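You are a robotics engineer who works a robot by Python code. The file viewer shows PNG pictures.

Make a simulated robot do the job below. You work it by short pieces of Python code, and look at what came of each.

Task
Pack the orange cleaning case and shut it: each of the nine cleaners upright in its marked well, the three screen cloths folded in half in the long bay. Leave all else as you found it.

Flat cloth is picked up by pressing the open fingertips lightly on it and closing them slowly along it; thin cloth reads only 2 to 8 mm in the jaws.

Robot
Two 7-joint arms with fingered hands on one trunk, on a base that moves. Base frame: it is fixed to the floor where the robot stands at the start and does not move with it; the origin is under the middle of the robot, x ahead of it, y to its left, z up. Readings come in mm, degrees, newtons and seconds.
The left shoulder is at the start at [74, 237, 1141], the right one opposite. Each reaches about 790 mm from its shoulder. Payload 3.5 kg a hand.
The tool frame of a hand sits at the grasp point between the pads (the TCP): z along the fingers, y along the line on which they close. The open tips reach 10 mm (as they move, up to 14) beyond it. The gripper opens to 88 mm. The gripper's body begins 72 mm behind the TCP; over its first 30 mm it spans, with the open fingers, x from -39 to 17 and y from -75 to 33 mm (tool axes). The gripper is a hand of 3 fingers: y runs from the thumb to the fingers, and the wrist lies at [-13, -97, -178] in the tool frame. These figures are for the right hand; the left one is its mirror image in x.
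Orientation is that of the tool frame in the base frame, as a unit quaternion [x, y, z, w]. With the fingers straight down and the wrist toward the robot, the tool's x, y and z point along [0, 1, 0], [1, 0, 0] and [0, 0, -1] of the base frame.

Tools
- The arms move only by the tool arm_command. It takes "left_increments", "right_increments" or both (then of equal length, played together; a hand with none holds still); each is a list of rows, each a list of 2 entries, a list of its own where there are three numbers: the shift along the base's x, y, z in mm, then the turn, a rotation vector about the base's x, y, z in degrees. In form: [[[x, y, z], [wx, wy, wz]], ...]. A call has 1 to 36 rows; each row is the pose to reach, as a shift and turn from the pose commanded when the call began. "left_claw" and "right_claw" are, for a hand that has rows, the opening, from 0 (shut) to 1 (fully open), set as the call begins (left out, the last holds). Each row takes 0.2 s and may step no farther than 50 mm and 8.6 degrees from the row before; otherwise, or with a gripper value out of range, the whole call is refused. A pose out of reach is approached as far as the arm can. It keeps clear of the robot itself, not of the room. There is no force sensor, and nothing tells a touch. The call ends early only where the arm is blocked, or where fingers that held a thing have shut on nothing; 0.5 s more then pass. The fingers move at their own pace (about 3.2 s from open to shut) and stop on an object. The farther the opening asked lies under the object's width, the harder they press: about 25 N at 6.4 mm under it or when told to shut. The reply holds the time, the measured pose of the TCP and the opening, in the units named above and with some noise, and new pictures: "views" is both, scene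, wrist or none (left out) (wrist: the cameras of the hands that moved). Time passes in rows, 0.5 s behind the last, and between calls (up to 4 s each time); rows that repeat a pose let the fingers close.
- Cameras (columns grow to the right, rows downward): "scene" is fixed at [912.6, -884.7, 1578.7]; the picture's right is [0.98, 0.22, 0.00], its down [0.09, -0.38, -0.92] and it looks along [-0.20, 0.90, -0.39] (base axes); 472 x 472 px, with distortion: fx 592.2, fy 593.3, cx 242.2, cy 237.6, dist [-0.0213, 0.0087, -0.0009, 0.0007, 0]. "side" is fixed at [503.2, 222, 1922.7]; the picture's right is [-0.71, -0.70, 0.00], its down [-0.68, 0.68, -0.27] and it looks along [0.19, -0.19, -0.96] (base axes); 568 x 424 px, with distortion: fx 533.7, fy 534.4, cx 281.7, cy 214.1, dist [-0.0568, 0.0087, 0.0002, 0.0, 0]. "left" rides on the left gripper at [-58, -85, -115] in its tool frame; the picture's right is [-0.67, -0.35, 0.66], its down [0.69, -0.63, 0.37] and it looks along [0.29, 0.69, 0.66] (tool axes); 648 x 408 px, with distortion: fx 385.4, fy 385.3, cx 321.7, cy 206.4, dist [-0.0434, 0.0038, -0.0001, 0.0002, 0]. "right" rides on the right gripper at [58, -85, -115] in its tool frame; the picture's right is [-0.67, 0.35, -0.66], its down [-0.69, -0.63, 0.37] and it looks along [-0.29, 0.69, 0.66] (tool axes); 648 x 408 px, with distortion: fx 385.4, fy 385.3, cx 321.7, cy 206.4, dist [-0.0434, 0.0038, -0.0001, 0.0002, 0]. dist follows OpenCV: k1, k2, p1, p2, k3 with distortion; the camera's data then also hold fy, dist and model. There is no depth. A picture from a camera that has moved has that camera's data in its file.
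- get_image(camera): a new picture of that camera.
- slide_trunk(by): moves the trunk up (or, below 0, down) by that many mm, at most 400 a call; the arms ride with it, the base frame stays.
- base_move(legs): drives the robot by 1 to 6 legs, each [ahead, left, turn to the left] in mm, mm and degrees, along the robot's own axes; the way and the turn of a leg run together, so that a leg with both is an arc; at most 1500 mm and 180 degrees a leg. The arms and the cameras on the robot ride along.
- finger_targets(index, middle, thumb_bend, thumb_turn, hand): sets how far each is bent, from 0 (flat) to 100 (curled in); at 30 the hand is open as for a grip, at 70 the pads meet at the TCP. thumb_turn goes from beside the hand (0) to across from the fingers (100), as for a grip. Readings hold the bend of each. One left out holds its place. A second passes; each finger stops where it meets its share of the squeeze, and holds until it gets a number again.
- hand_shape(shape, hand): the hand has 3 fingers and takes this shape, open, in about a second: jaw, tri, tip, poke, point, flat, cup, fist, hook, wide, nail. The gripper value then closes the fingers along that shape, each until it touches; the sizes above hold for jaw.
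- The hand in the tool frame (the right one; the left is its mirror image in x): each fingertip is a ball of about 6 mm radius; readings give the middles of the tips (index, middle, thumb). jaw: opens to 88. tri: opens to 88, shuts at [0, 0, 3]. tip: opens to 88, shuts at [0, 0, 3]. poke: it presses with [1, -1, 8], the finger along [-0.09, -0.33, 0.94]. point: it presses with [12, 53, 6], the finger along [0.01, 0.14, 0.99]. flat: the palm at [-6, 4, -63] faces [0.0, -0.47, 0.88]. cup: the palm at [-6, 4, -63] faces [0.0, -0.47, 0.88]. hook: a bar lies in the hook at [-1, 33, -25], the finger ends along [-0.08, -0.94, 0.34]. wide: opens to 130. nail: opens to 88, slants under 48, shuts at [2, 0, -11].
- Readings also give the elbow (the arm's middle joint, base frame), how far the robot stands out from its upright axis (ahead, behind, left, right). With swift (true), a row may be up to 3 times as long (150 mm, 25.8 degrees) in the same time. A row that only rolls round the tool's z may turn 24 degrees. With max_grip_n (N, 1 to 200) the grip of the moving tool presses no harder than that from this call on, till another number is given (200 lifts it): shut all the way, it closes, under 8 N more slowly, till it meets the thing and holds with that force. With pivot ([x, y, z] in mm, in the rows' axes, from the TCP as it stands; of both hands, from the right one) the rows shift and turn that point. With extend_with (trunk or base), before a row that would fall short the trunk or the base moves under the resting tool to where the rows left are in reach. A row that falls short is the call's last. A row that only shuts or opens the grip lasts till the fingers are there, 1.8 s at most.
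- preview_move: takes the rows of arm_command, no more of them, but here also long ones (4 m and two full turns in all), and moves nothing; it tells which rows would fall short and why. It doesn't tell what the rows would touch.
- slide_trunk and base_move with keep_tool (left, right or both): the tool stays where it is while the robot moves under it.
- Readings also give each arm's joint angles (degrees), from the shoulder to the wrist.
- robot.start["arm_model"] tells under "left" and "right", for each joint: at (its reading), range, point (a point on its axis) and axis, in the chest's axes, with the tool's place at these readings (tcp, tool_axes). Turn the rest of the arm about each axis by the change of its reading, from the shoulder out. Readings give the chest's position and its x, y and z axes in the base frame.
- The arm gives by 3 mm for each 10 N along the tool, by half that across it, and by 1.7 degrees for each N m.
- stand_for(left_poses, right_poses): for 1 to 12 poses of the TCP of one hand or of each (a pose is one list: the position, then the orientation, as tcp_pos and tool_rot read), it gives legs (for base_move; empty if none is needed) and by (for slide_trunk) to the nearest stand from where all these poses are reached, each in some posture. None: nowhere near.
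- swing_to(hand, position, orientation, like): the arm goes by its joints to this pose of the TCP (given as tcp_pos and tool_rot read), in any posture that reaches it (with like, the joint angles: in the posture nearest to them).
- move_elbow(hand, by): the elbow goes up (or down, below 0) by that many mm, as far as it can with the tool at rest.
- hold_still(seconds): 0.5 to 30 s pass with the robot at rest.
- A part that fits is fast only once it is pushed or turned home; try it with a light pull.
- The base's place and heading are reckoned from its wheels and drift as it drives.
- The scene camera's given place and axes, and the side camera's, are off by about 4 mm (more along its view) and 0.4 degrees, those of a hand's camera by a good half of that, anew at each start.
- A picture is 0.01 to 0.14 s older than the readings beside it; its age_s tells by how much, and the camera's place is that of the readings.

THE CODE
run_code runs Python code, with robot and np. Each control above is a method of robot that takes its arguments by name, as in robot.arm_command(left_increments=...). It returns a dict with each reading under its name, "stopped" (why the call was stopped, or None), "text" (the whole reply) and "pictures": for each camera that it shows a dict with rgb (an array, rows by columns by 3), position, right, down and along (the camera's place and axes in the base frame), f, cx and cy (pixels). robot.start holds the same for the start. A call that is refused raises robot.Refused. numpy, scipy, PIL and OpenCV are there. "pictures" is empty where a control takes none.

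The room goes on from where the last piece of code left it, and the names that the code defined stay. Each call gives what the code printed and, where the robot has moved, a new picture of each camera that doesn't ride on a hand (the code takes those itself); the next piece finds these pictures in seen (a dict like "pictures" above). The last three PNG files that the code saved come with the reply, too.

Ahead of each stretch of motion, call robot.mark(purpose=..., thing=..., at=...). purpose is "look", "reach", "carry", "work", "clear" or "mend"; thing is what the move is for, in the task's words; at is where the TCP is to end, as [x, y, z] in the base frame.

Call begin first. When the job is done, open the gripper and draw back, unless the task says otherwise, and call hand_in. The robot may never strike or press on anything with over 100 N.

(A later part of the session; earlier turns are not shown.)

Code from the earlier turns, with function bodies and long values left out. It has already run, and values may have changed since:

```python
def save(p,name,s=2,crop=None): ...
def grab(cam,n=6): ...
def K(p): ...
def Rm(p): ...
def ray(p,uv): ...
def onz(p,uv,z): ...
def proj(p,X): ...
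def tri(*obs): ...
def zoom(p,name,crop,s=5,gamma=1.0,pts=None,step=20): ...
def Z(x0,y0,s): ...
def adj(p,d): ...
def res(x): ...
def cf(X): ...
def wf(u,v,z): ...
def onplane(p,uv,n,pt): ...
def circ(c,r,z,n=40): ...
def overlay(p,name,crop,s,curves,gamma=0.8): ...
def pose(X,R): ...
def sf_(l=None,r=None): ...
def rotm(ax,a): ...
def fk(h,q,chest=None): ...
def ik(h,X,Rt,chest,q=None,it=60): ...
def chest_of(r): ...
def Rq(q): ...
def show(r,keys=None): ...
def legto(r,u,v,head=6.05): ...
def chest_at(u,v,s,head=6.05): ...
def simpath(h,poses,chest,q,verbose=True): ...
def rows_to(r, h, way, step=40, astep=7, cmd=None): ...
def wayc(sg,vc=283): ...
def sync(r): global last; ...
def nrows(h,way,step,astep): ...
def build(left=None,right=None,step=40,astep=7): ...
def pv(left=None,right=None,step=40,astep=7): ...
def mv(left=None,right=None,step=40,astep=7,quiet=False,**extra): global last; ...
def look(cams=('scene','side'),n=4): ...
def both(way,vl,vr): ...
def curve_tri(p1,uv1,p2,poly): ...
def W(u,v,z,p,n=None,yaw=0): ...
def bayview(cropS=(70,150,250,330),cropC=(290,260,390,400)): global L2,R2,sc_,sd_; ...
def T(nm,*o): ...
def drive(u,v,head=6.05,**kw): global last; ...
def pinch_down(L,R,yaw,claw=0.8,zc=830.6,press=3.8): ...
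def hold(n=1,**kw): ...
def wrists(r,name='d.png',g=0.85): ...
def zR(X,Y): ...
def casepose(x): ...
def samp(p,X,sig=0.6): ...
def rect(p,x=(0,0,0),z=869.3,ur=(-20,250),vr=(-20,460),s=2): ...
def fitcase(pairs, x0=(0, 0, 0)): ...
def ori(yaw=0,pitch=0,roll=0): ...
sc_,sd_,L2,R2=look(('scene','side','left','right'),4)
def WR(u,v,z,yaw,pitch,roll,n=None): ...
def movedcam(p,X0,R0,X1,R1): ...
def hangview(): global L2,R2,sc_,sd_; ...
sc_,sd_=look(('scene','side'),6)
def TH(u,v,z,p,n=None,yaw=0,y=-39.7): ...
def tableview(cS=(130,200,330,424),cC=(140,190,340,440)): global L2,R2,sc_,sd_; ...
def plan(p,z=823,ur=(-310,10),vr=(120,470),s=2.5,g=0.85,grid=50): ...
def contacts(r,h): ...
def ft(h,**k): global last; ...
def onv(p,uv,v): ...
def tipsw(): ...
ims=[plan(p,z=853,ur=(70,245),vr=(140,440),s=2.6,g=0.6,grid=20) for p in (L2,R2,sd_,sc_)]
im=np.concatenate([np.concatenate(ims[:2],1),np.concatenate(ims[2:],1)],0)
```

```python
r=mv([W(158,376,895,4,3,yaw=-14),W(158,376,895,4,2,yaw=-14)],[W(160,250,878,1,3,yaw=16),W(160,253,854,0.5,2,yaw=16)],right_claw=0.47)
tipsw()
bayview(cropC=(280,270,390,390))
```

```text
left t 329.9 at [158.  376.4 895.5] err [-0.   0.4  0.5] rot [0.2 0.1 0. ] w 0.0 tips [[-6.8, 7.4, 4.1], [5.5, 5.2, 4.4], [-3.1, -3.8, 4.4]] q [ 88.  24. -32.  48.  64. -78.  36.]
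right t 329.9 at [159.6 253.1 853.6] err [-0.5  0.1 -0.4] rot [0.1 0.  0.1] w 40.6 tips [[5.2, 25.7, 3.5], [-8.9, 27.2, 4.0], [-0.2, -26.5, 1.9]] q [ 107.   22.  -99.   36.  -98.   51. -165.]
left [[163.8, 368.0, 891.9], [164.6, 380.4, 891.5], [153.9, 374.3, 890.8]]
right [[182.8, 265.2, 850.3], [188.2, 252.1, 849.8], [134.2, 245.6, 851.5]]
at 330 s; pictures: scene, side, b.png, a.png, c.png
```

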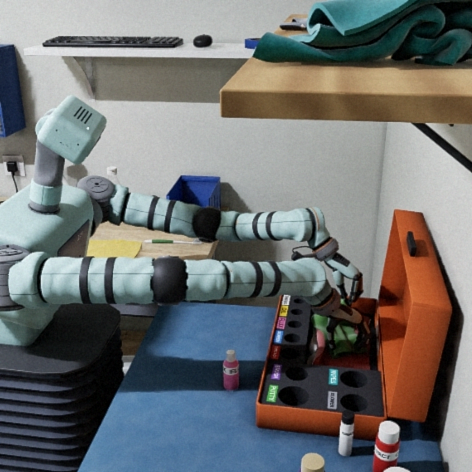

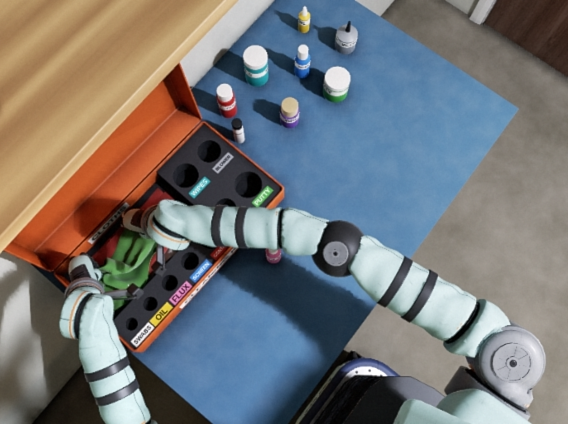

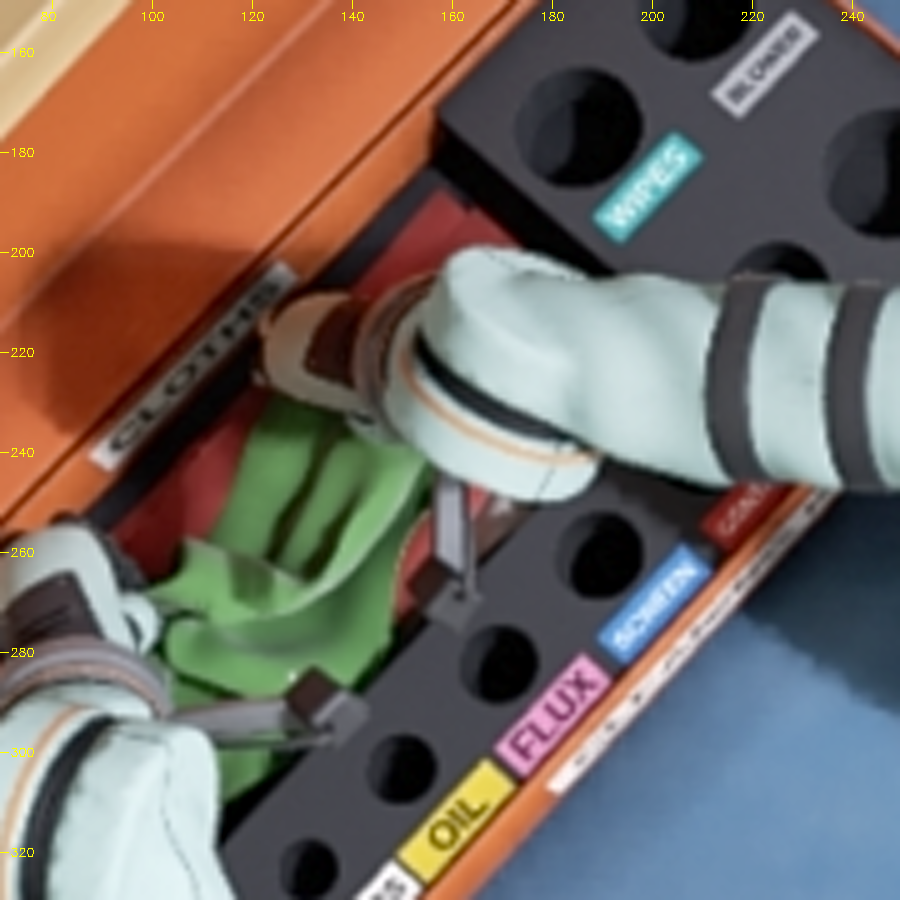

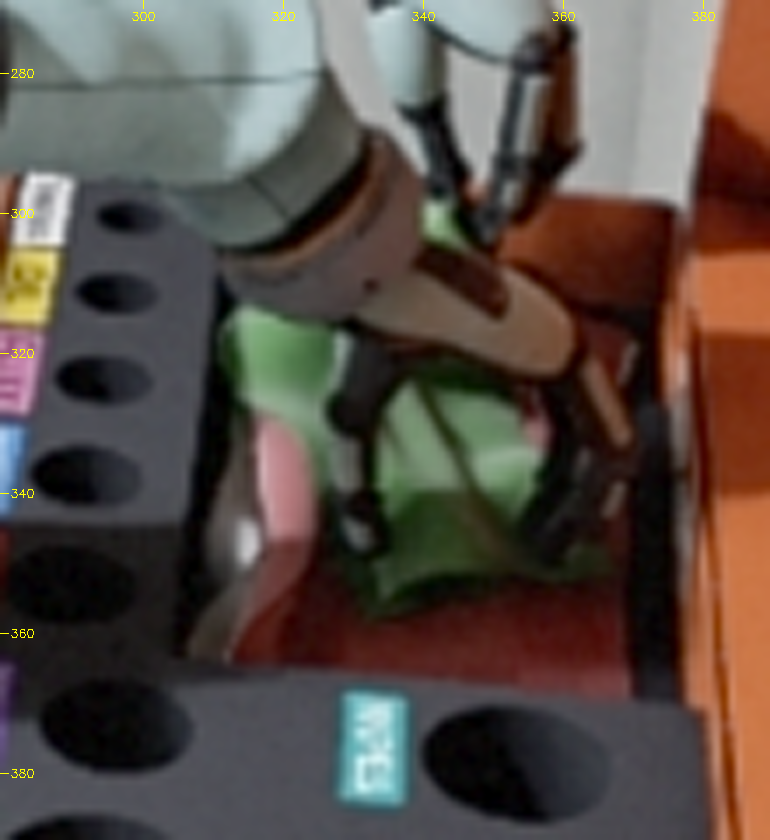

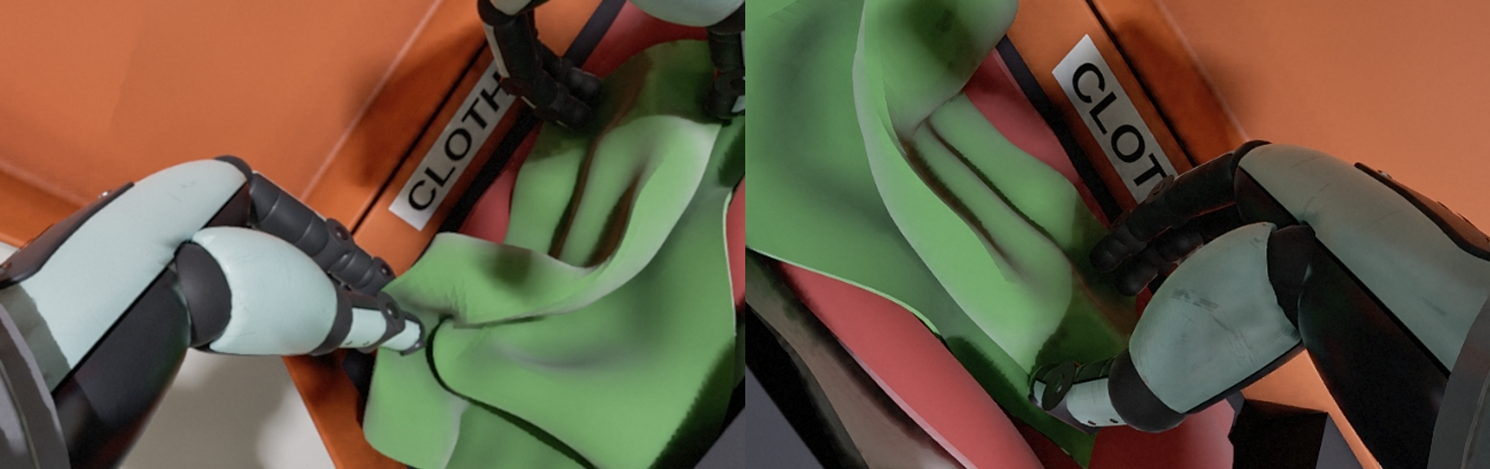

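```python
r=mv(None,[W(160,253,855,0.5,1,yaw=16),W(160,253,855,0.5,9,yaw=16)],right_claw=0)
r=mv([W(158,374,897,4,2,yaw=-12),W(155,370,900,4,2,yaw=-8)],[W(159,248,872,1,2,yaw=14),W(157,228,895,2,2,yaw=8)])
bayview(cropC=(280,270,390,390))
```

```text
right t 332.3 at [159.8 253.3 854.9] err [-0.3  0.3 -0.1] rot [0.1 0.  0.1] w 0.0 tips [[4.5, 2.0, 2.7], [-8.6, 1.8, 3.7], [-0.2, -9.5, 3.3]] q [ 108.   22.  -99.   36.  -98.   51. -165.]
left t 334.1 at [154.9 370.6 900.1] err [-0.1  0.6  0.1] rot [ 0.3 -0.2 -0. ] w 0.0 tips [[-6.8, 7.4, 4.1], [5.5, 5.2, 4.4], [-1.2, -4.3, 4.6]] q [ 88.  23. -34.  51.  61. -82.  47.]
right t 334.1 at [155.8 228.6 895.3] err [-1.2  0.5  0.3] rot [0.1 0.2 0.1] w 0.0 tips [[5.0, 2.6, 3.8], [-9.0, 2.7, 4.5], [-2.0, -9.2, 3.8]] q [ 114.   30. -103.   48. -104.   54. -149.]
at 334 s; pictures: scene, side, b.png, a.png, c.png
```

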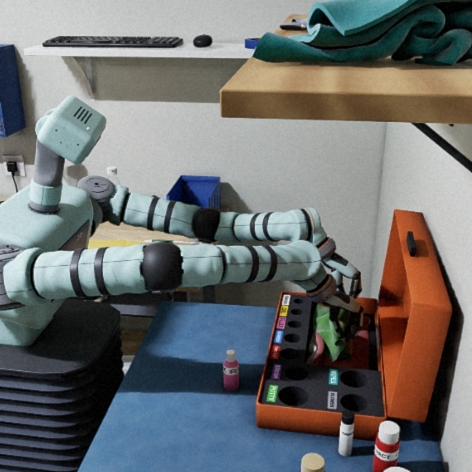

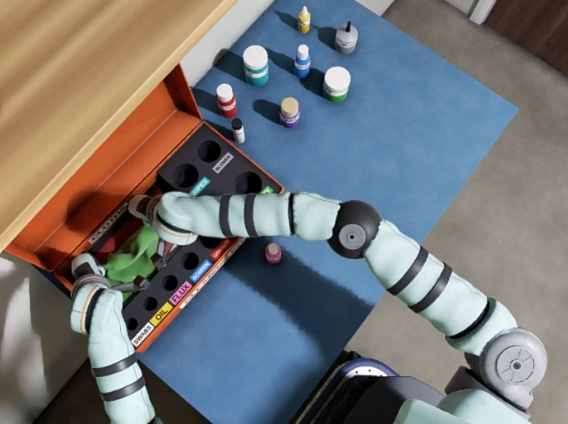

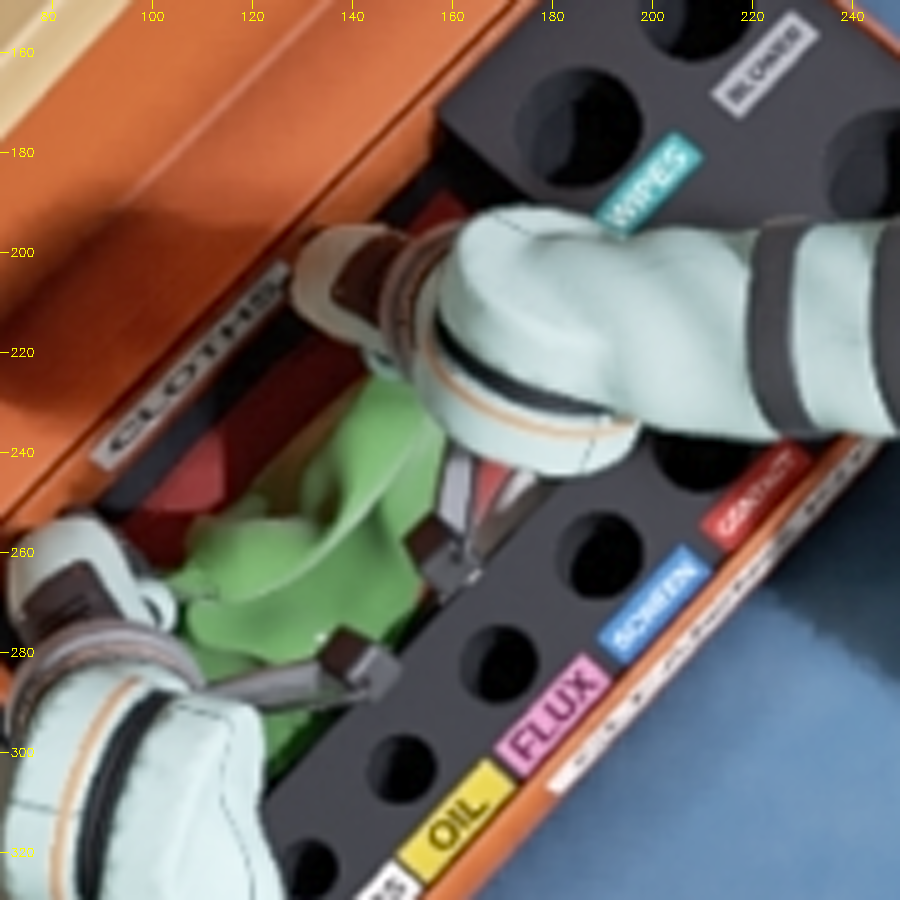

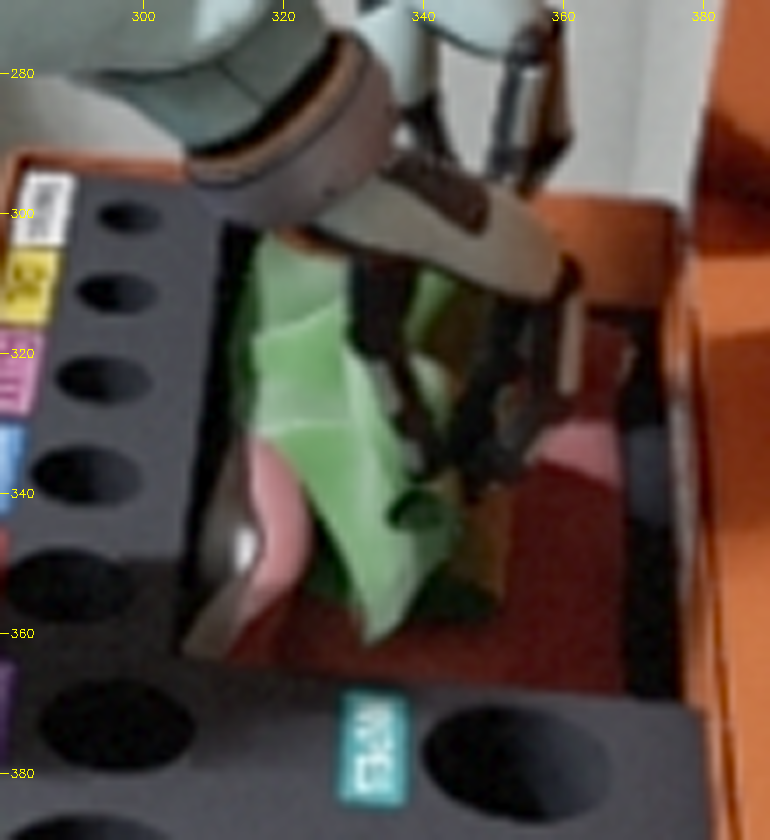

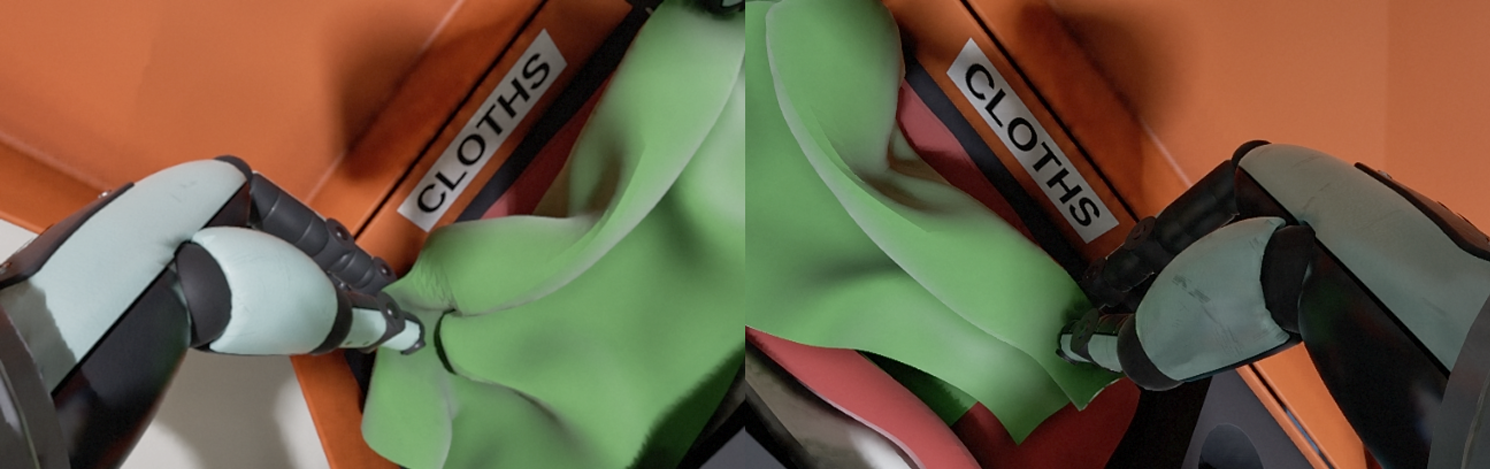

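```python
r=mv([W(148,366,930,5,3,yaw=-5),W(140,365,972,6,3,yaw=-4)],[W(148,210,928,4,3,yaw=4),W(140,201,970,6,3,yaw=3)])
bayview(cropC=(280,250,390,390))
```

```text
left t 335.9 at [139.6 365.3 971.9] err [-0.4  0.2 -0.1] rot [ 0. -0.  0.] w 0.0 tips [[-6.8, 7.4, 4.1], [5.5, 5.2, 4.4], [-1.2, -4.3, 4.6]] q [ 92.  26. -33.  59.  64. -94.  59.]
right t 335.9 at [139.  201.4 969.6] err [-1.   0.4 -0.4] rot [-0.1  0.4  0. ] w 0.0 tips [[5.0, 2.6, 3.8], [-9.0, 2.7, 4.5], [-2.0, -9.2, 3.8]] q [ 123.   40. -106.   64. -110.   59. -138.]
at 337 s; pictures: scene, side, b.png, a.png, c.png
```

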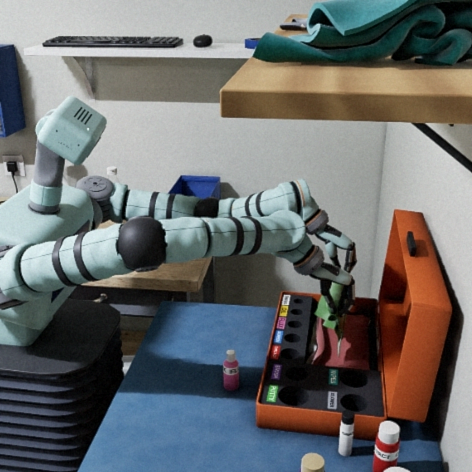

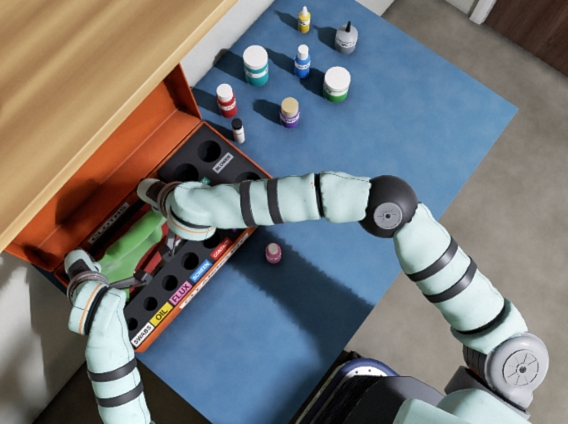

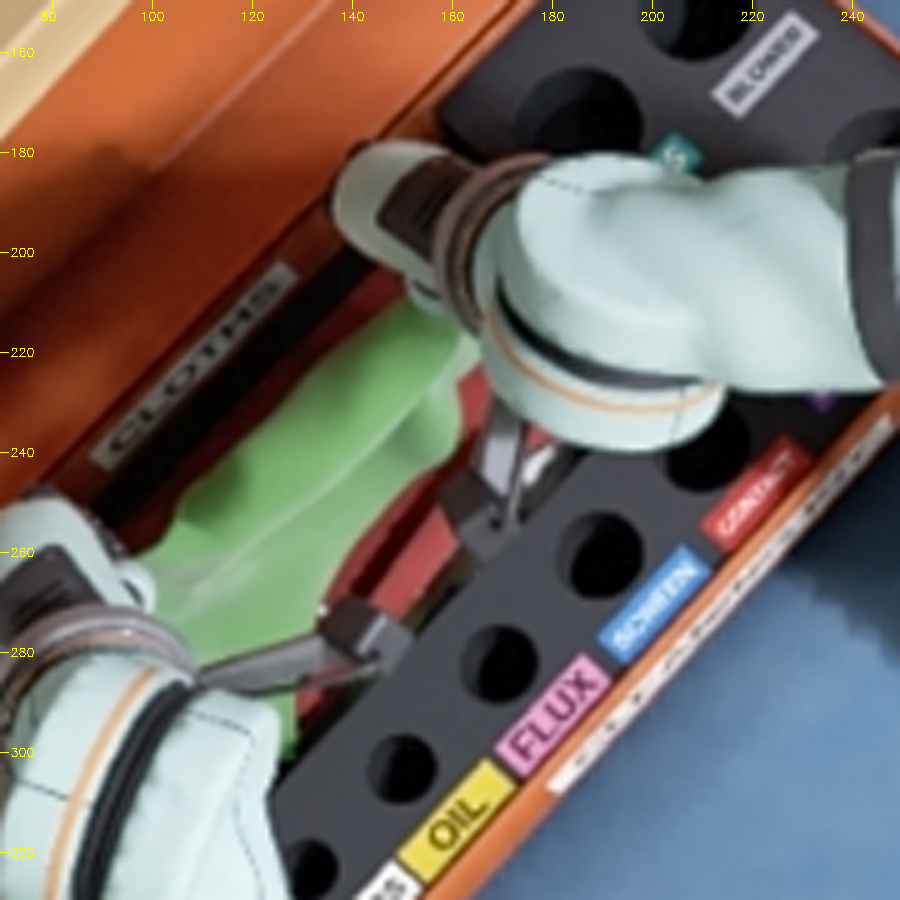

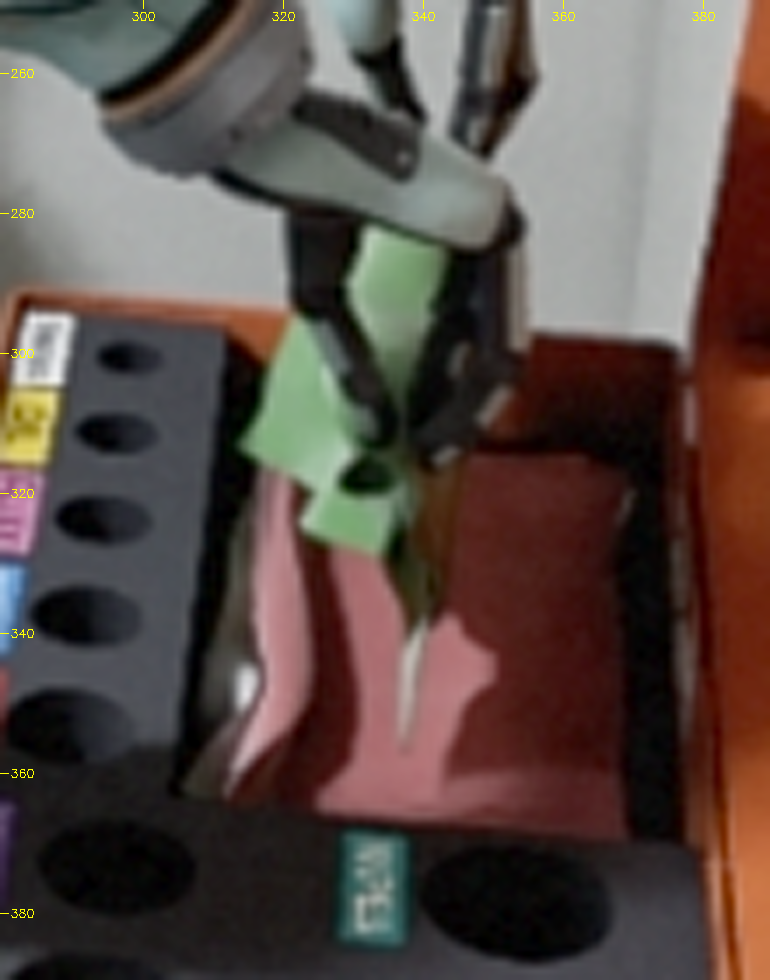

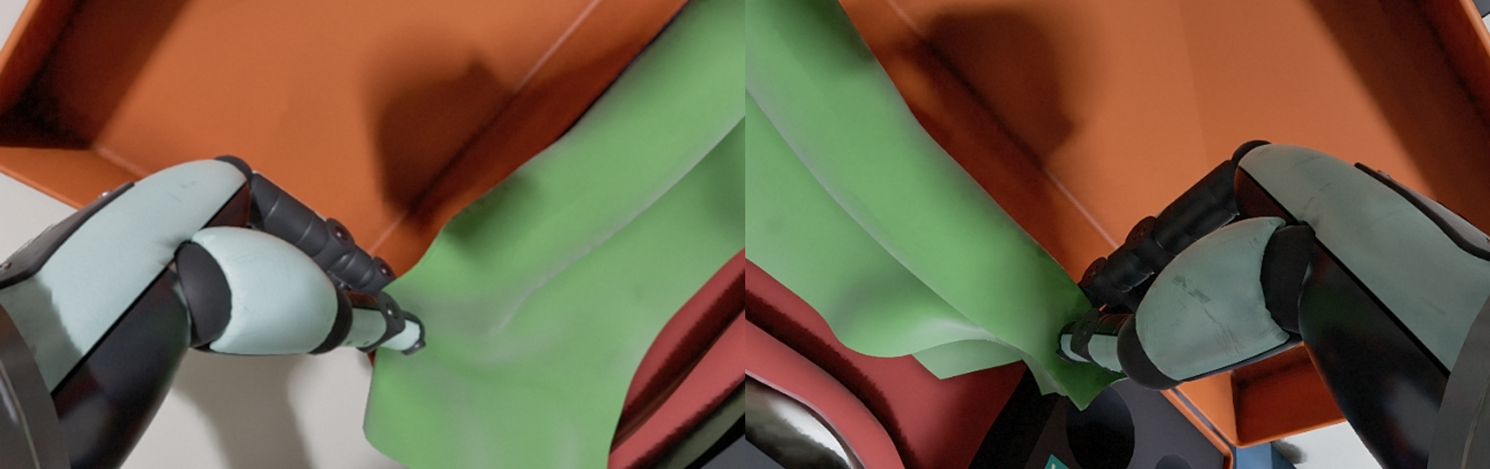

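```python
zoom(R2,'a.png',(0,180,360,408),3.6,0.6);zoom(L2,'b.png',(300,180,648,408),3.6,0.7);zoom(sc_,'c.png',(305,275,365,365),11,0.5,step=5)
T('rear R corner',(sc_,(337.3,356.3)),(R2,(170.5,329)))
T('front R corner',(sc_,(334,328.7)),(R2,(242,314)))
```

```text
rear R corner [143.9 206.1 853.6] [0.1, 0.1]
front R corner [134.3 199.3 926.1] [1.8, 1.8]
at 337 s; pictures: a.png, b.png, c.png
```

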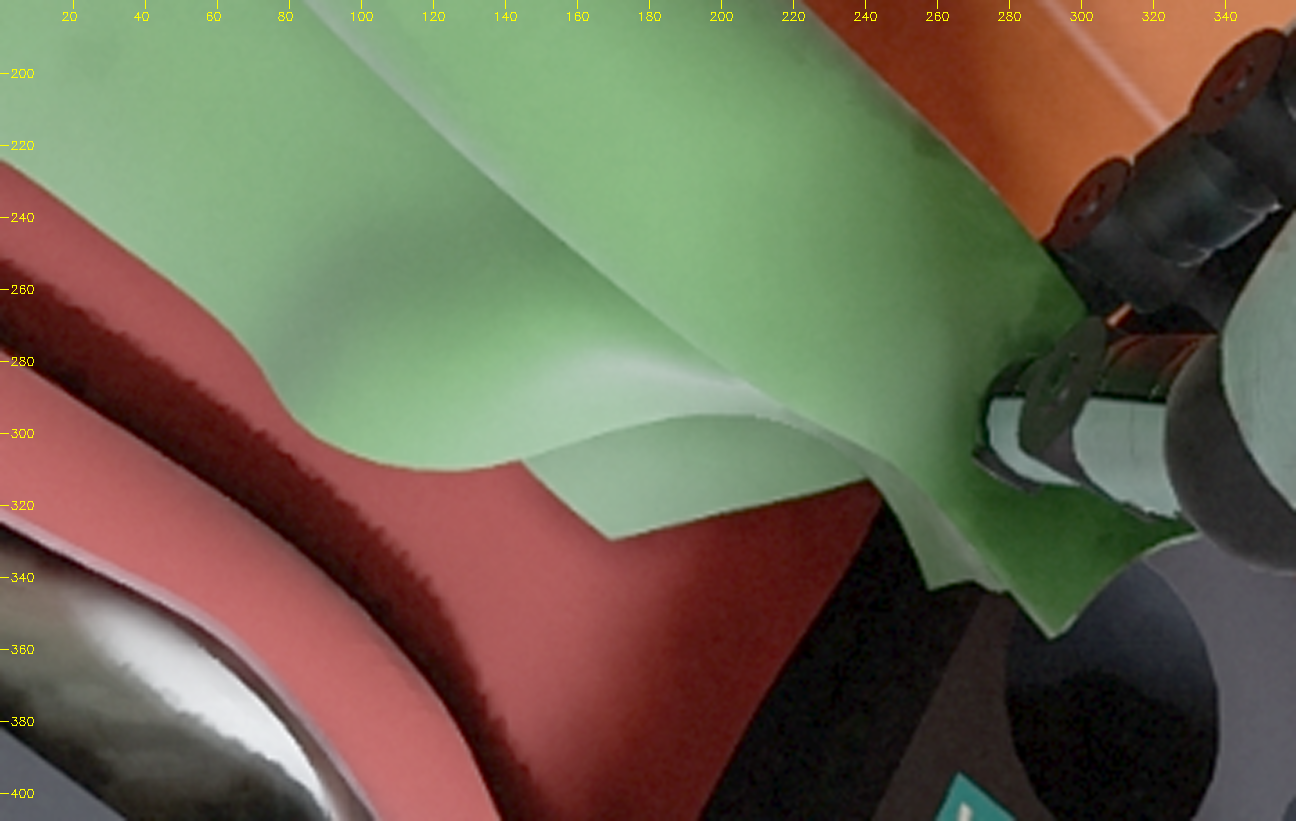

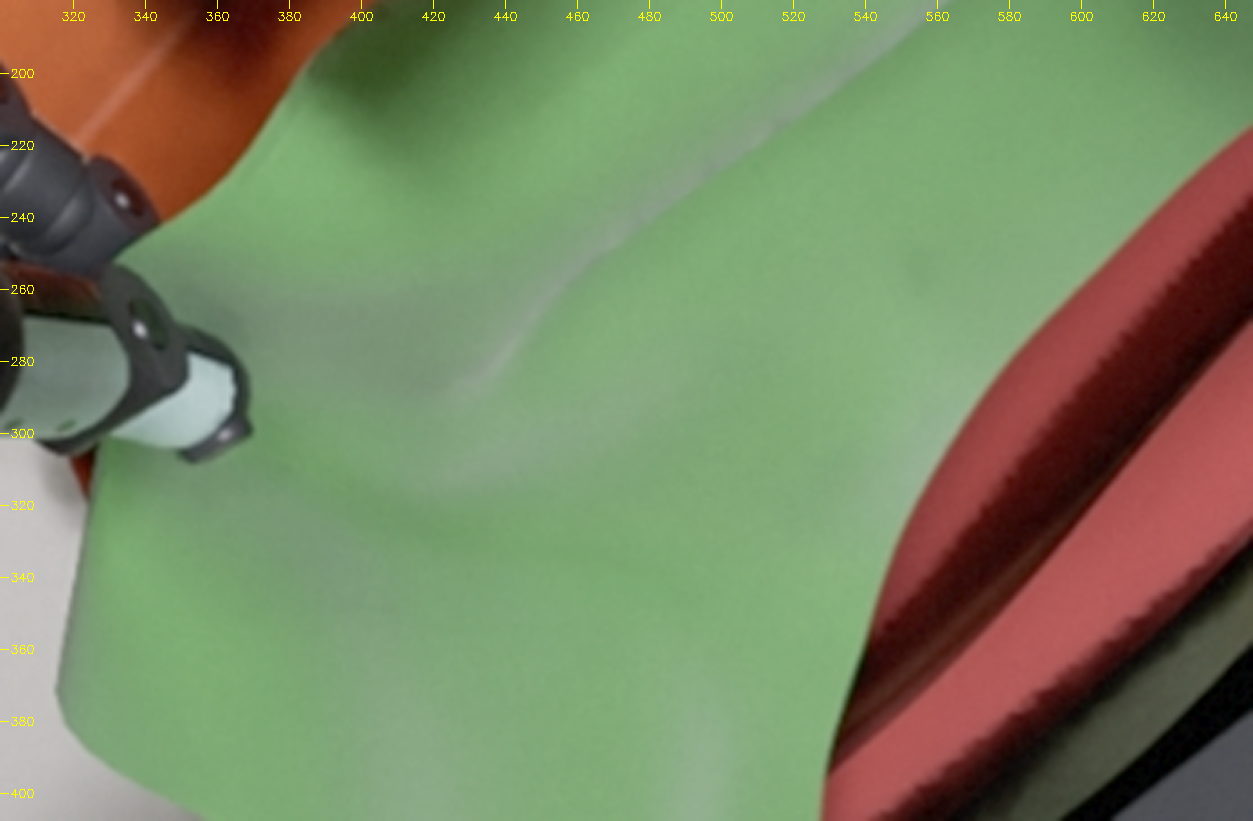

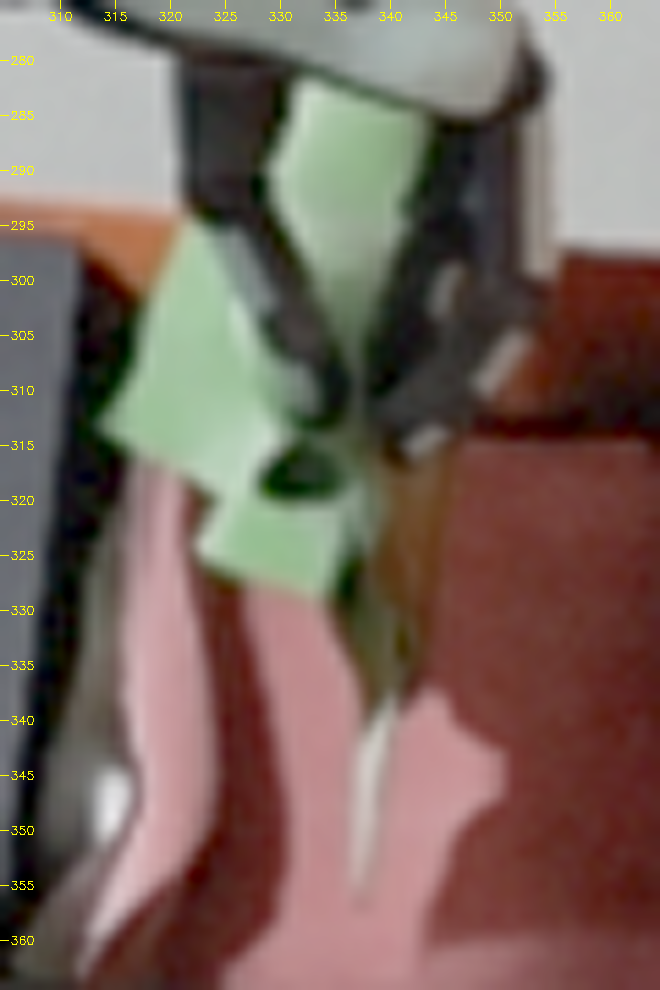

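```python
r=mv([W(136,366,974,6,2,yaw=-3)],[W(136,196,972,6,2,yaw=2)])
bayview(cropC=(280,250,390,390))
```

```text
left t 338.5 at [136.3 365.6 974.1] err [ 0.4 -0.4  0.1] rot [-0.   0.2 -0.2] w 0.0 tips [[-6.8, 7.4, 4.1], [5.5, 5.2, 4.4], [-1.2, -4.3, 4.6]] q [ 92.  26. -33.  60.  65. -96.  61.]
right t 338.5 at [135.2 196.4 972.2] err [-0.8  0.4  0.2] rot [-0.   0.1  0.2] w 0.0 tips [[5.0, 2.6, 3.8], [-9.0, 2.7, 4.5], [-2.0, -9.2, 3.8]] q [ 124.   41. -107.   66. -111.   59. -136.]
at 339 s; pictures: scene, side, b.png, a.png, c.png
```

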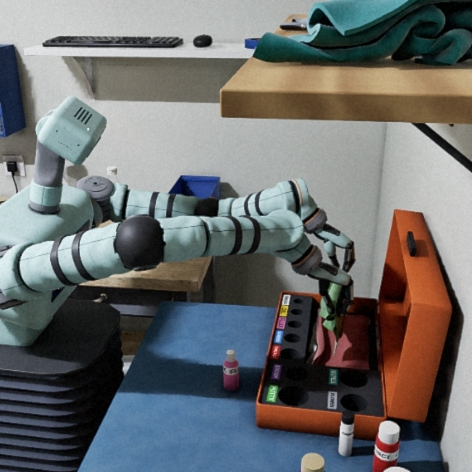

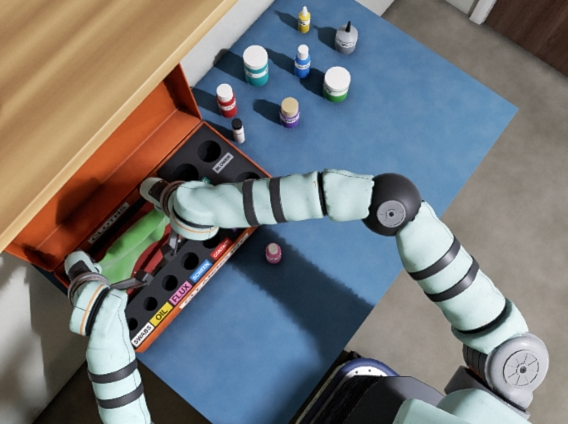

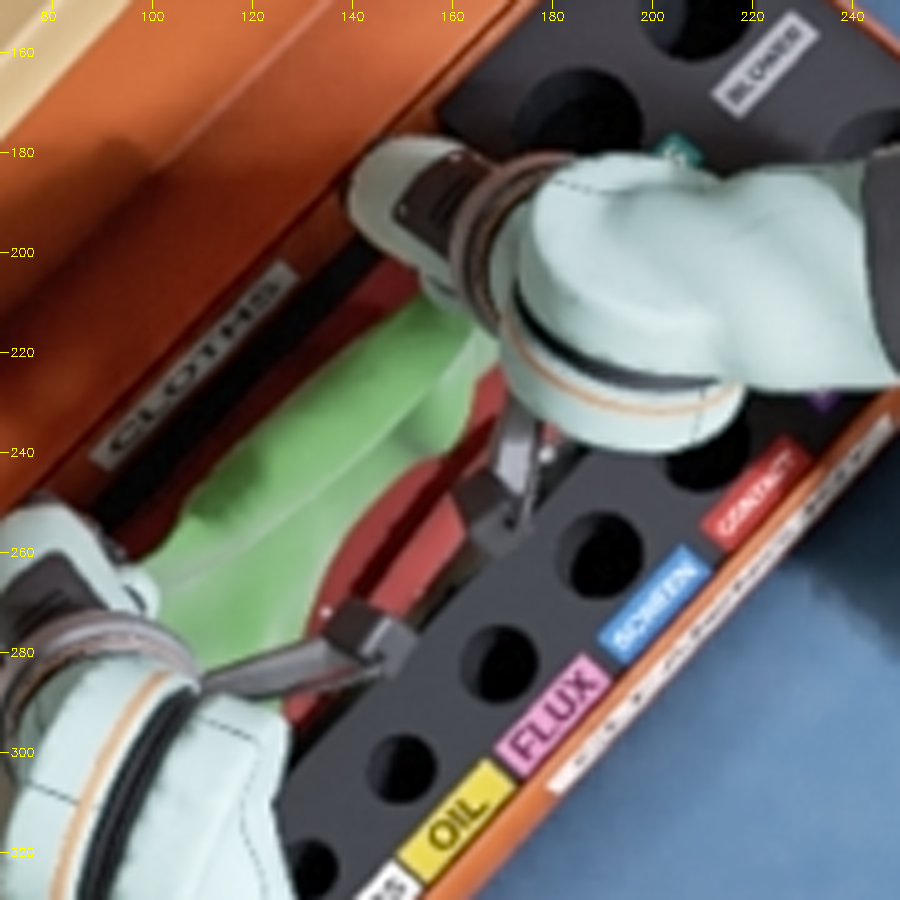

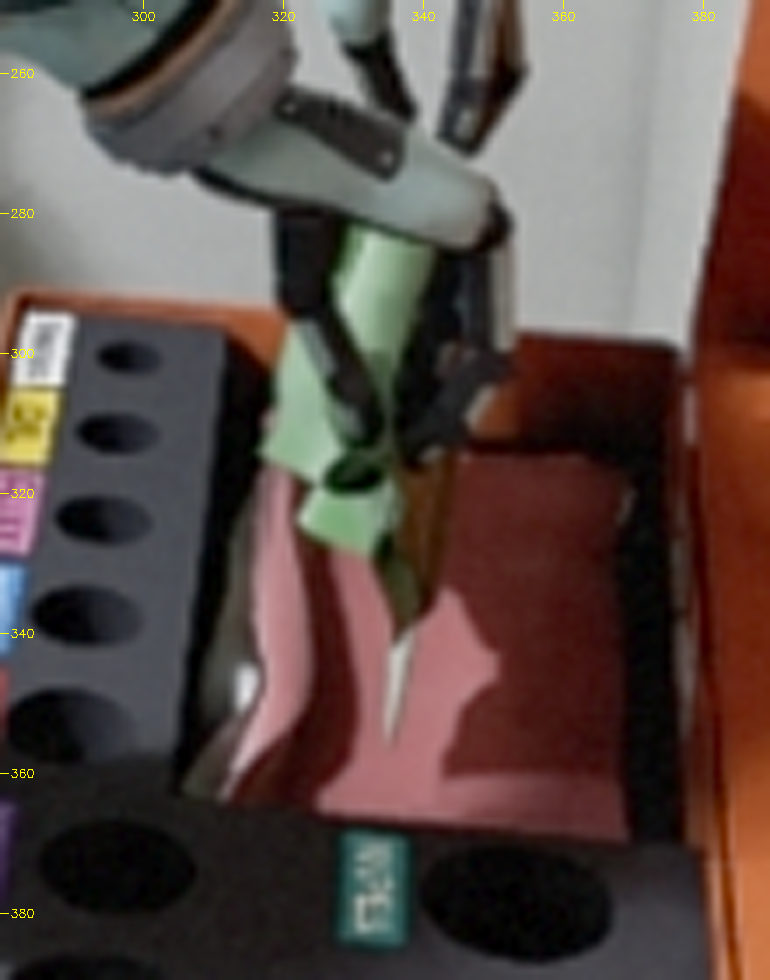

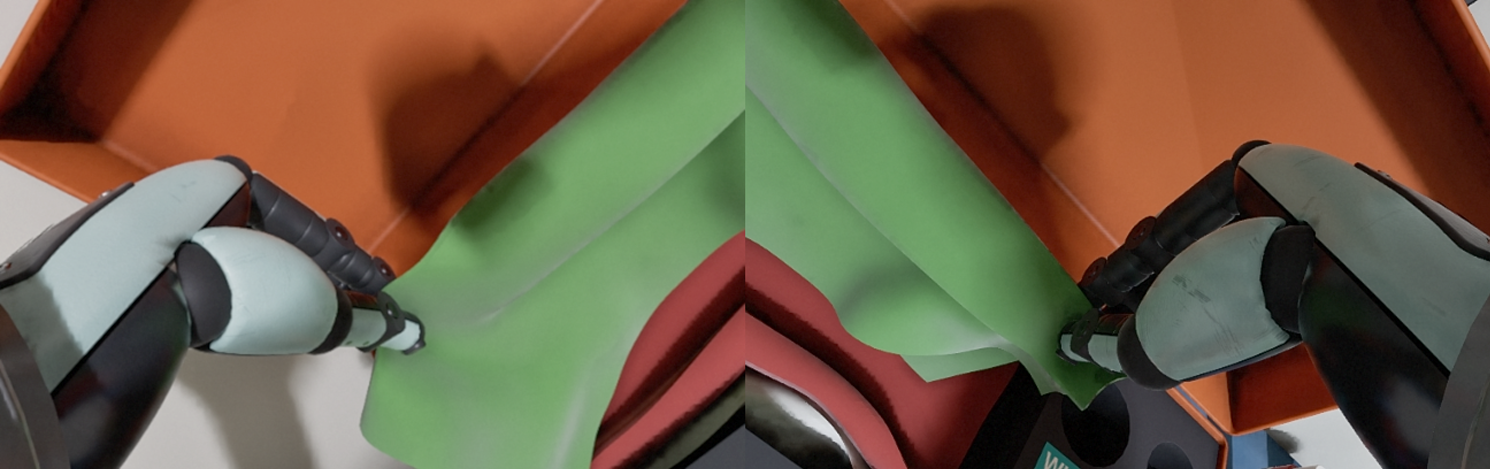

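```python
r=mv([W(112,364,972,8,1,yaw=-3),W(88,360,952,10,3,yaw=-3)],[W(112,195,980,8,1,yaw=2),W(88,193,982,10,3,yaw=2)])
bayview(cropC=(270,250,380,390))
```

```text
left t 340.9 at [ 87.4 360.  952.4] err [-0.6 -0.1  0.4] rot [-0.1 -0.1 -0.1] w 0.0 tips [[-5.3, 7.8, 3.8], [5.5, 5.2, 4.4], [-3.6, -3.7, 3.6]] q [  81.   30.  -33.   83.   63. -103.   73.]
right t 340.9 at [ 87.5 193.2 982.4] err [-0.5  0.2  0.4] rot [ 0.1  0.3 -0.1] w 0.0 tips [[5.0, 2.6, 3.8], [-9.0, 2.7, 4.5], [-2.0, -9.2, 3.8]] q [ 130.   49. -110.   86. -122.   60. -119.]
at 341 s; pictures: scene, side, b.png, a.png, c.png
```

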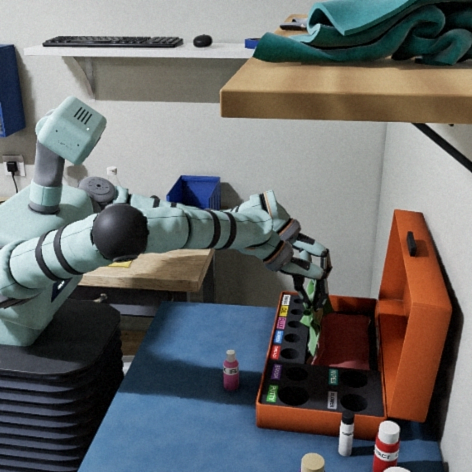

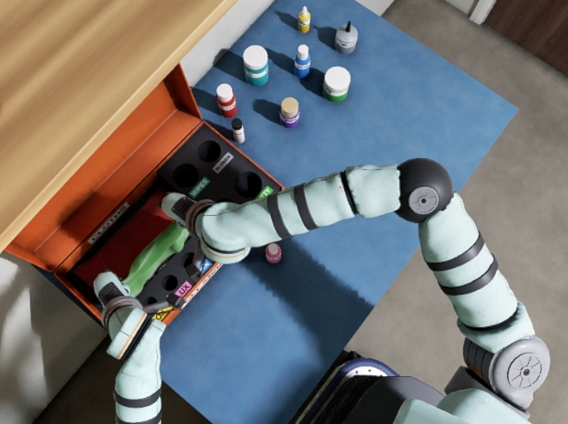

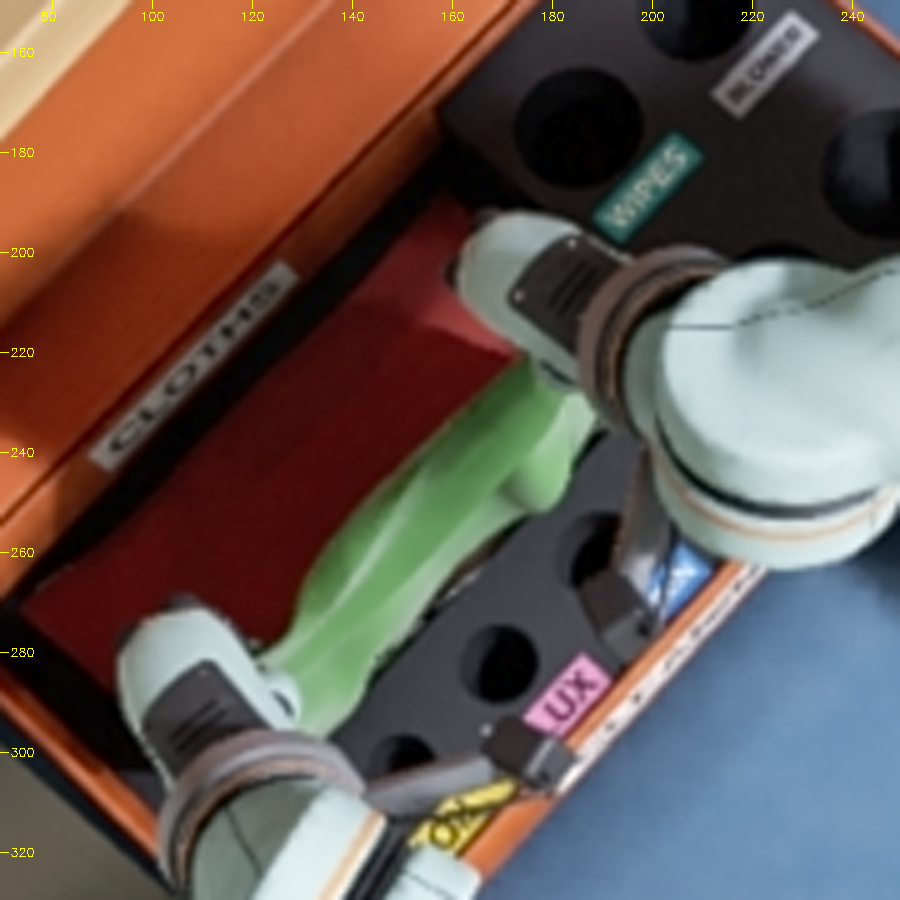

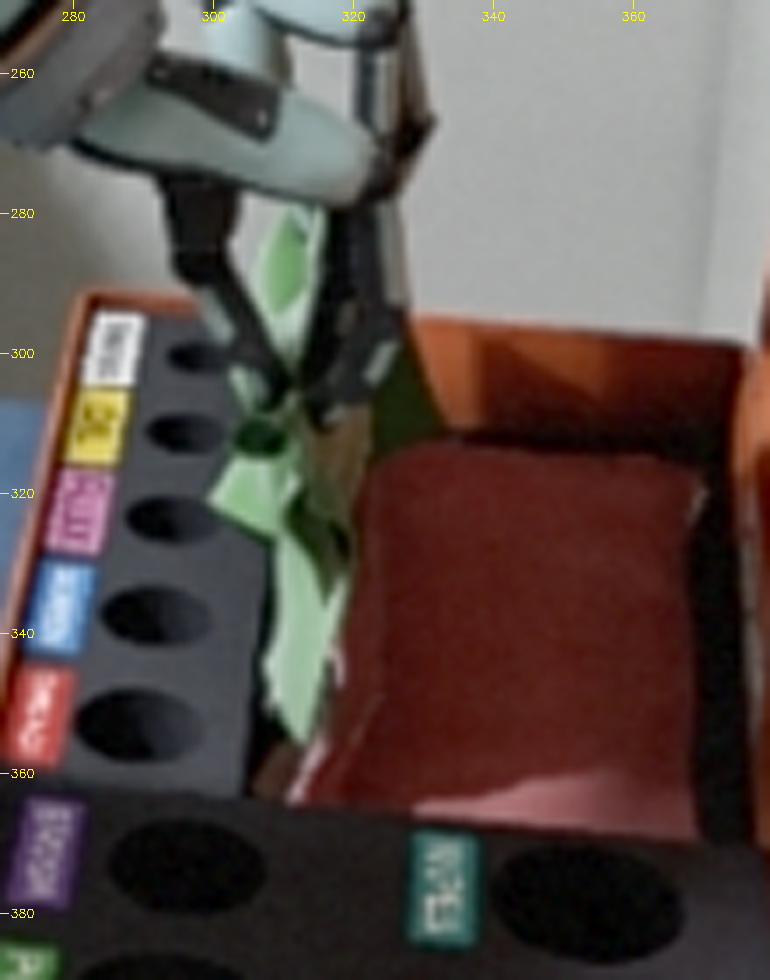

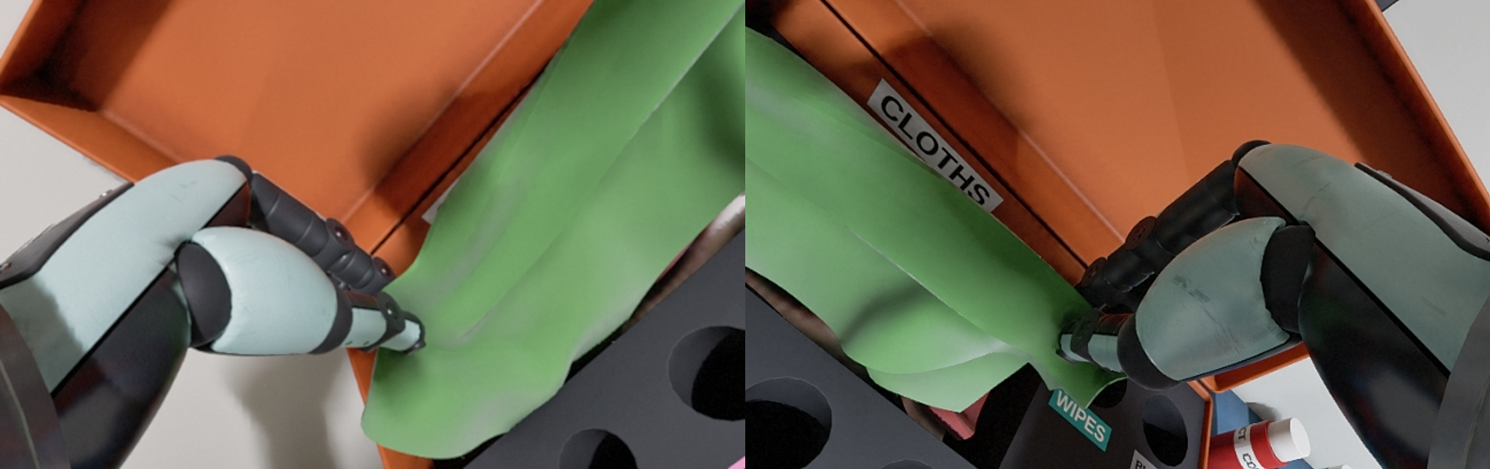

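```python
r=mv([W(86,362,975,10,3,yaw=-3)],[W(86,193,990,10,3,yaw=2)])
bayview(cropC=(270,250,380,390))
```

```text
left t 342.1 at [ 85.5 362.3 975.6] err [-0.6  0.3  0.6] rot [-0.1 -0.1 -0.1] w 0.0 tips [[-5.3, 7.8, 3.8], [5.5, 5.2, 4.4], [-2.8, -4.0, 3.9]] q [  84.   31.  -32.   83.   66. -106.   74.]
right t 342.1 at [ 85.4 193.7 989.8] err [-0.7  0.7 -0.2] rot [ 0.1  0.3 -0.1] w 0.0 tips [[5.0, 2.6, 3.8], [-9.0, 2.7, 4.5], [-2.0, -9.2, 3.8]] q [ 130.   49. -110.   86. -122.   61. -119.]
at 342 s; pictures: scene, side, b.png, a.png, c.png
```

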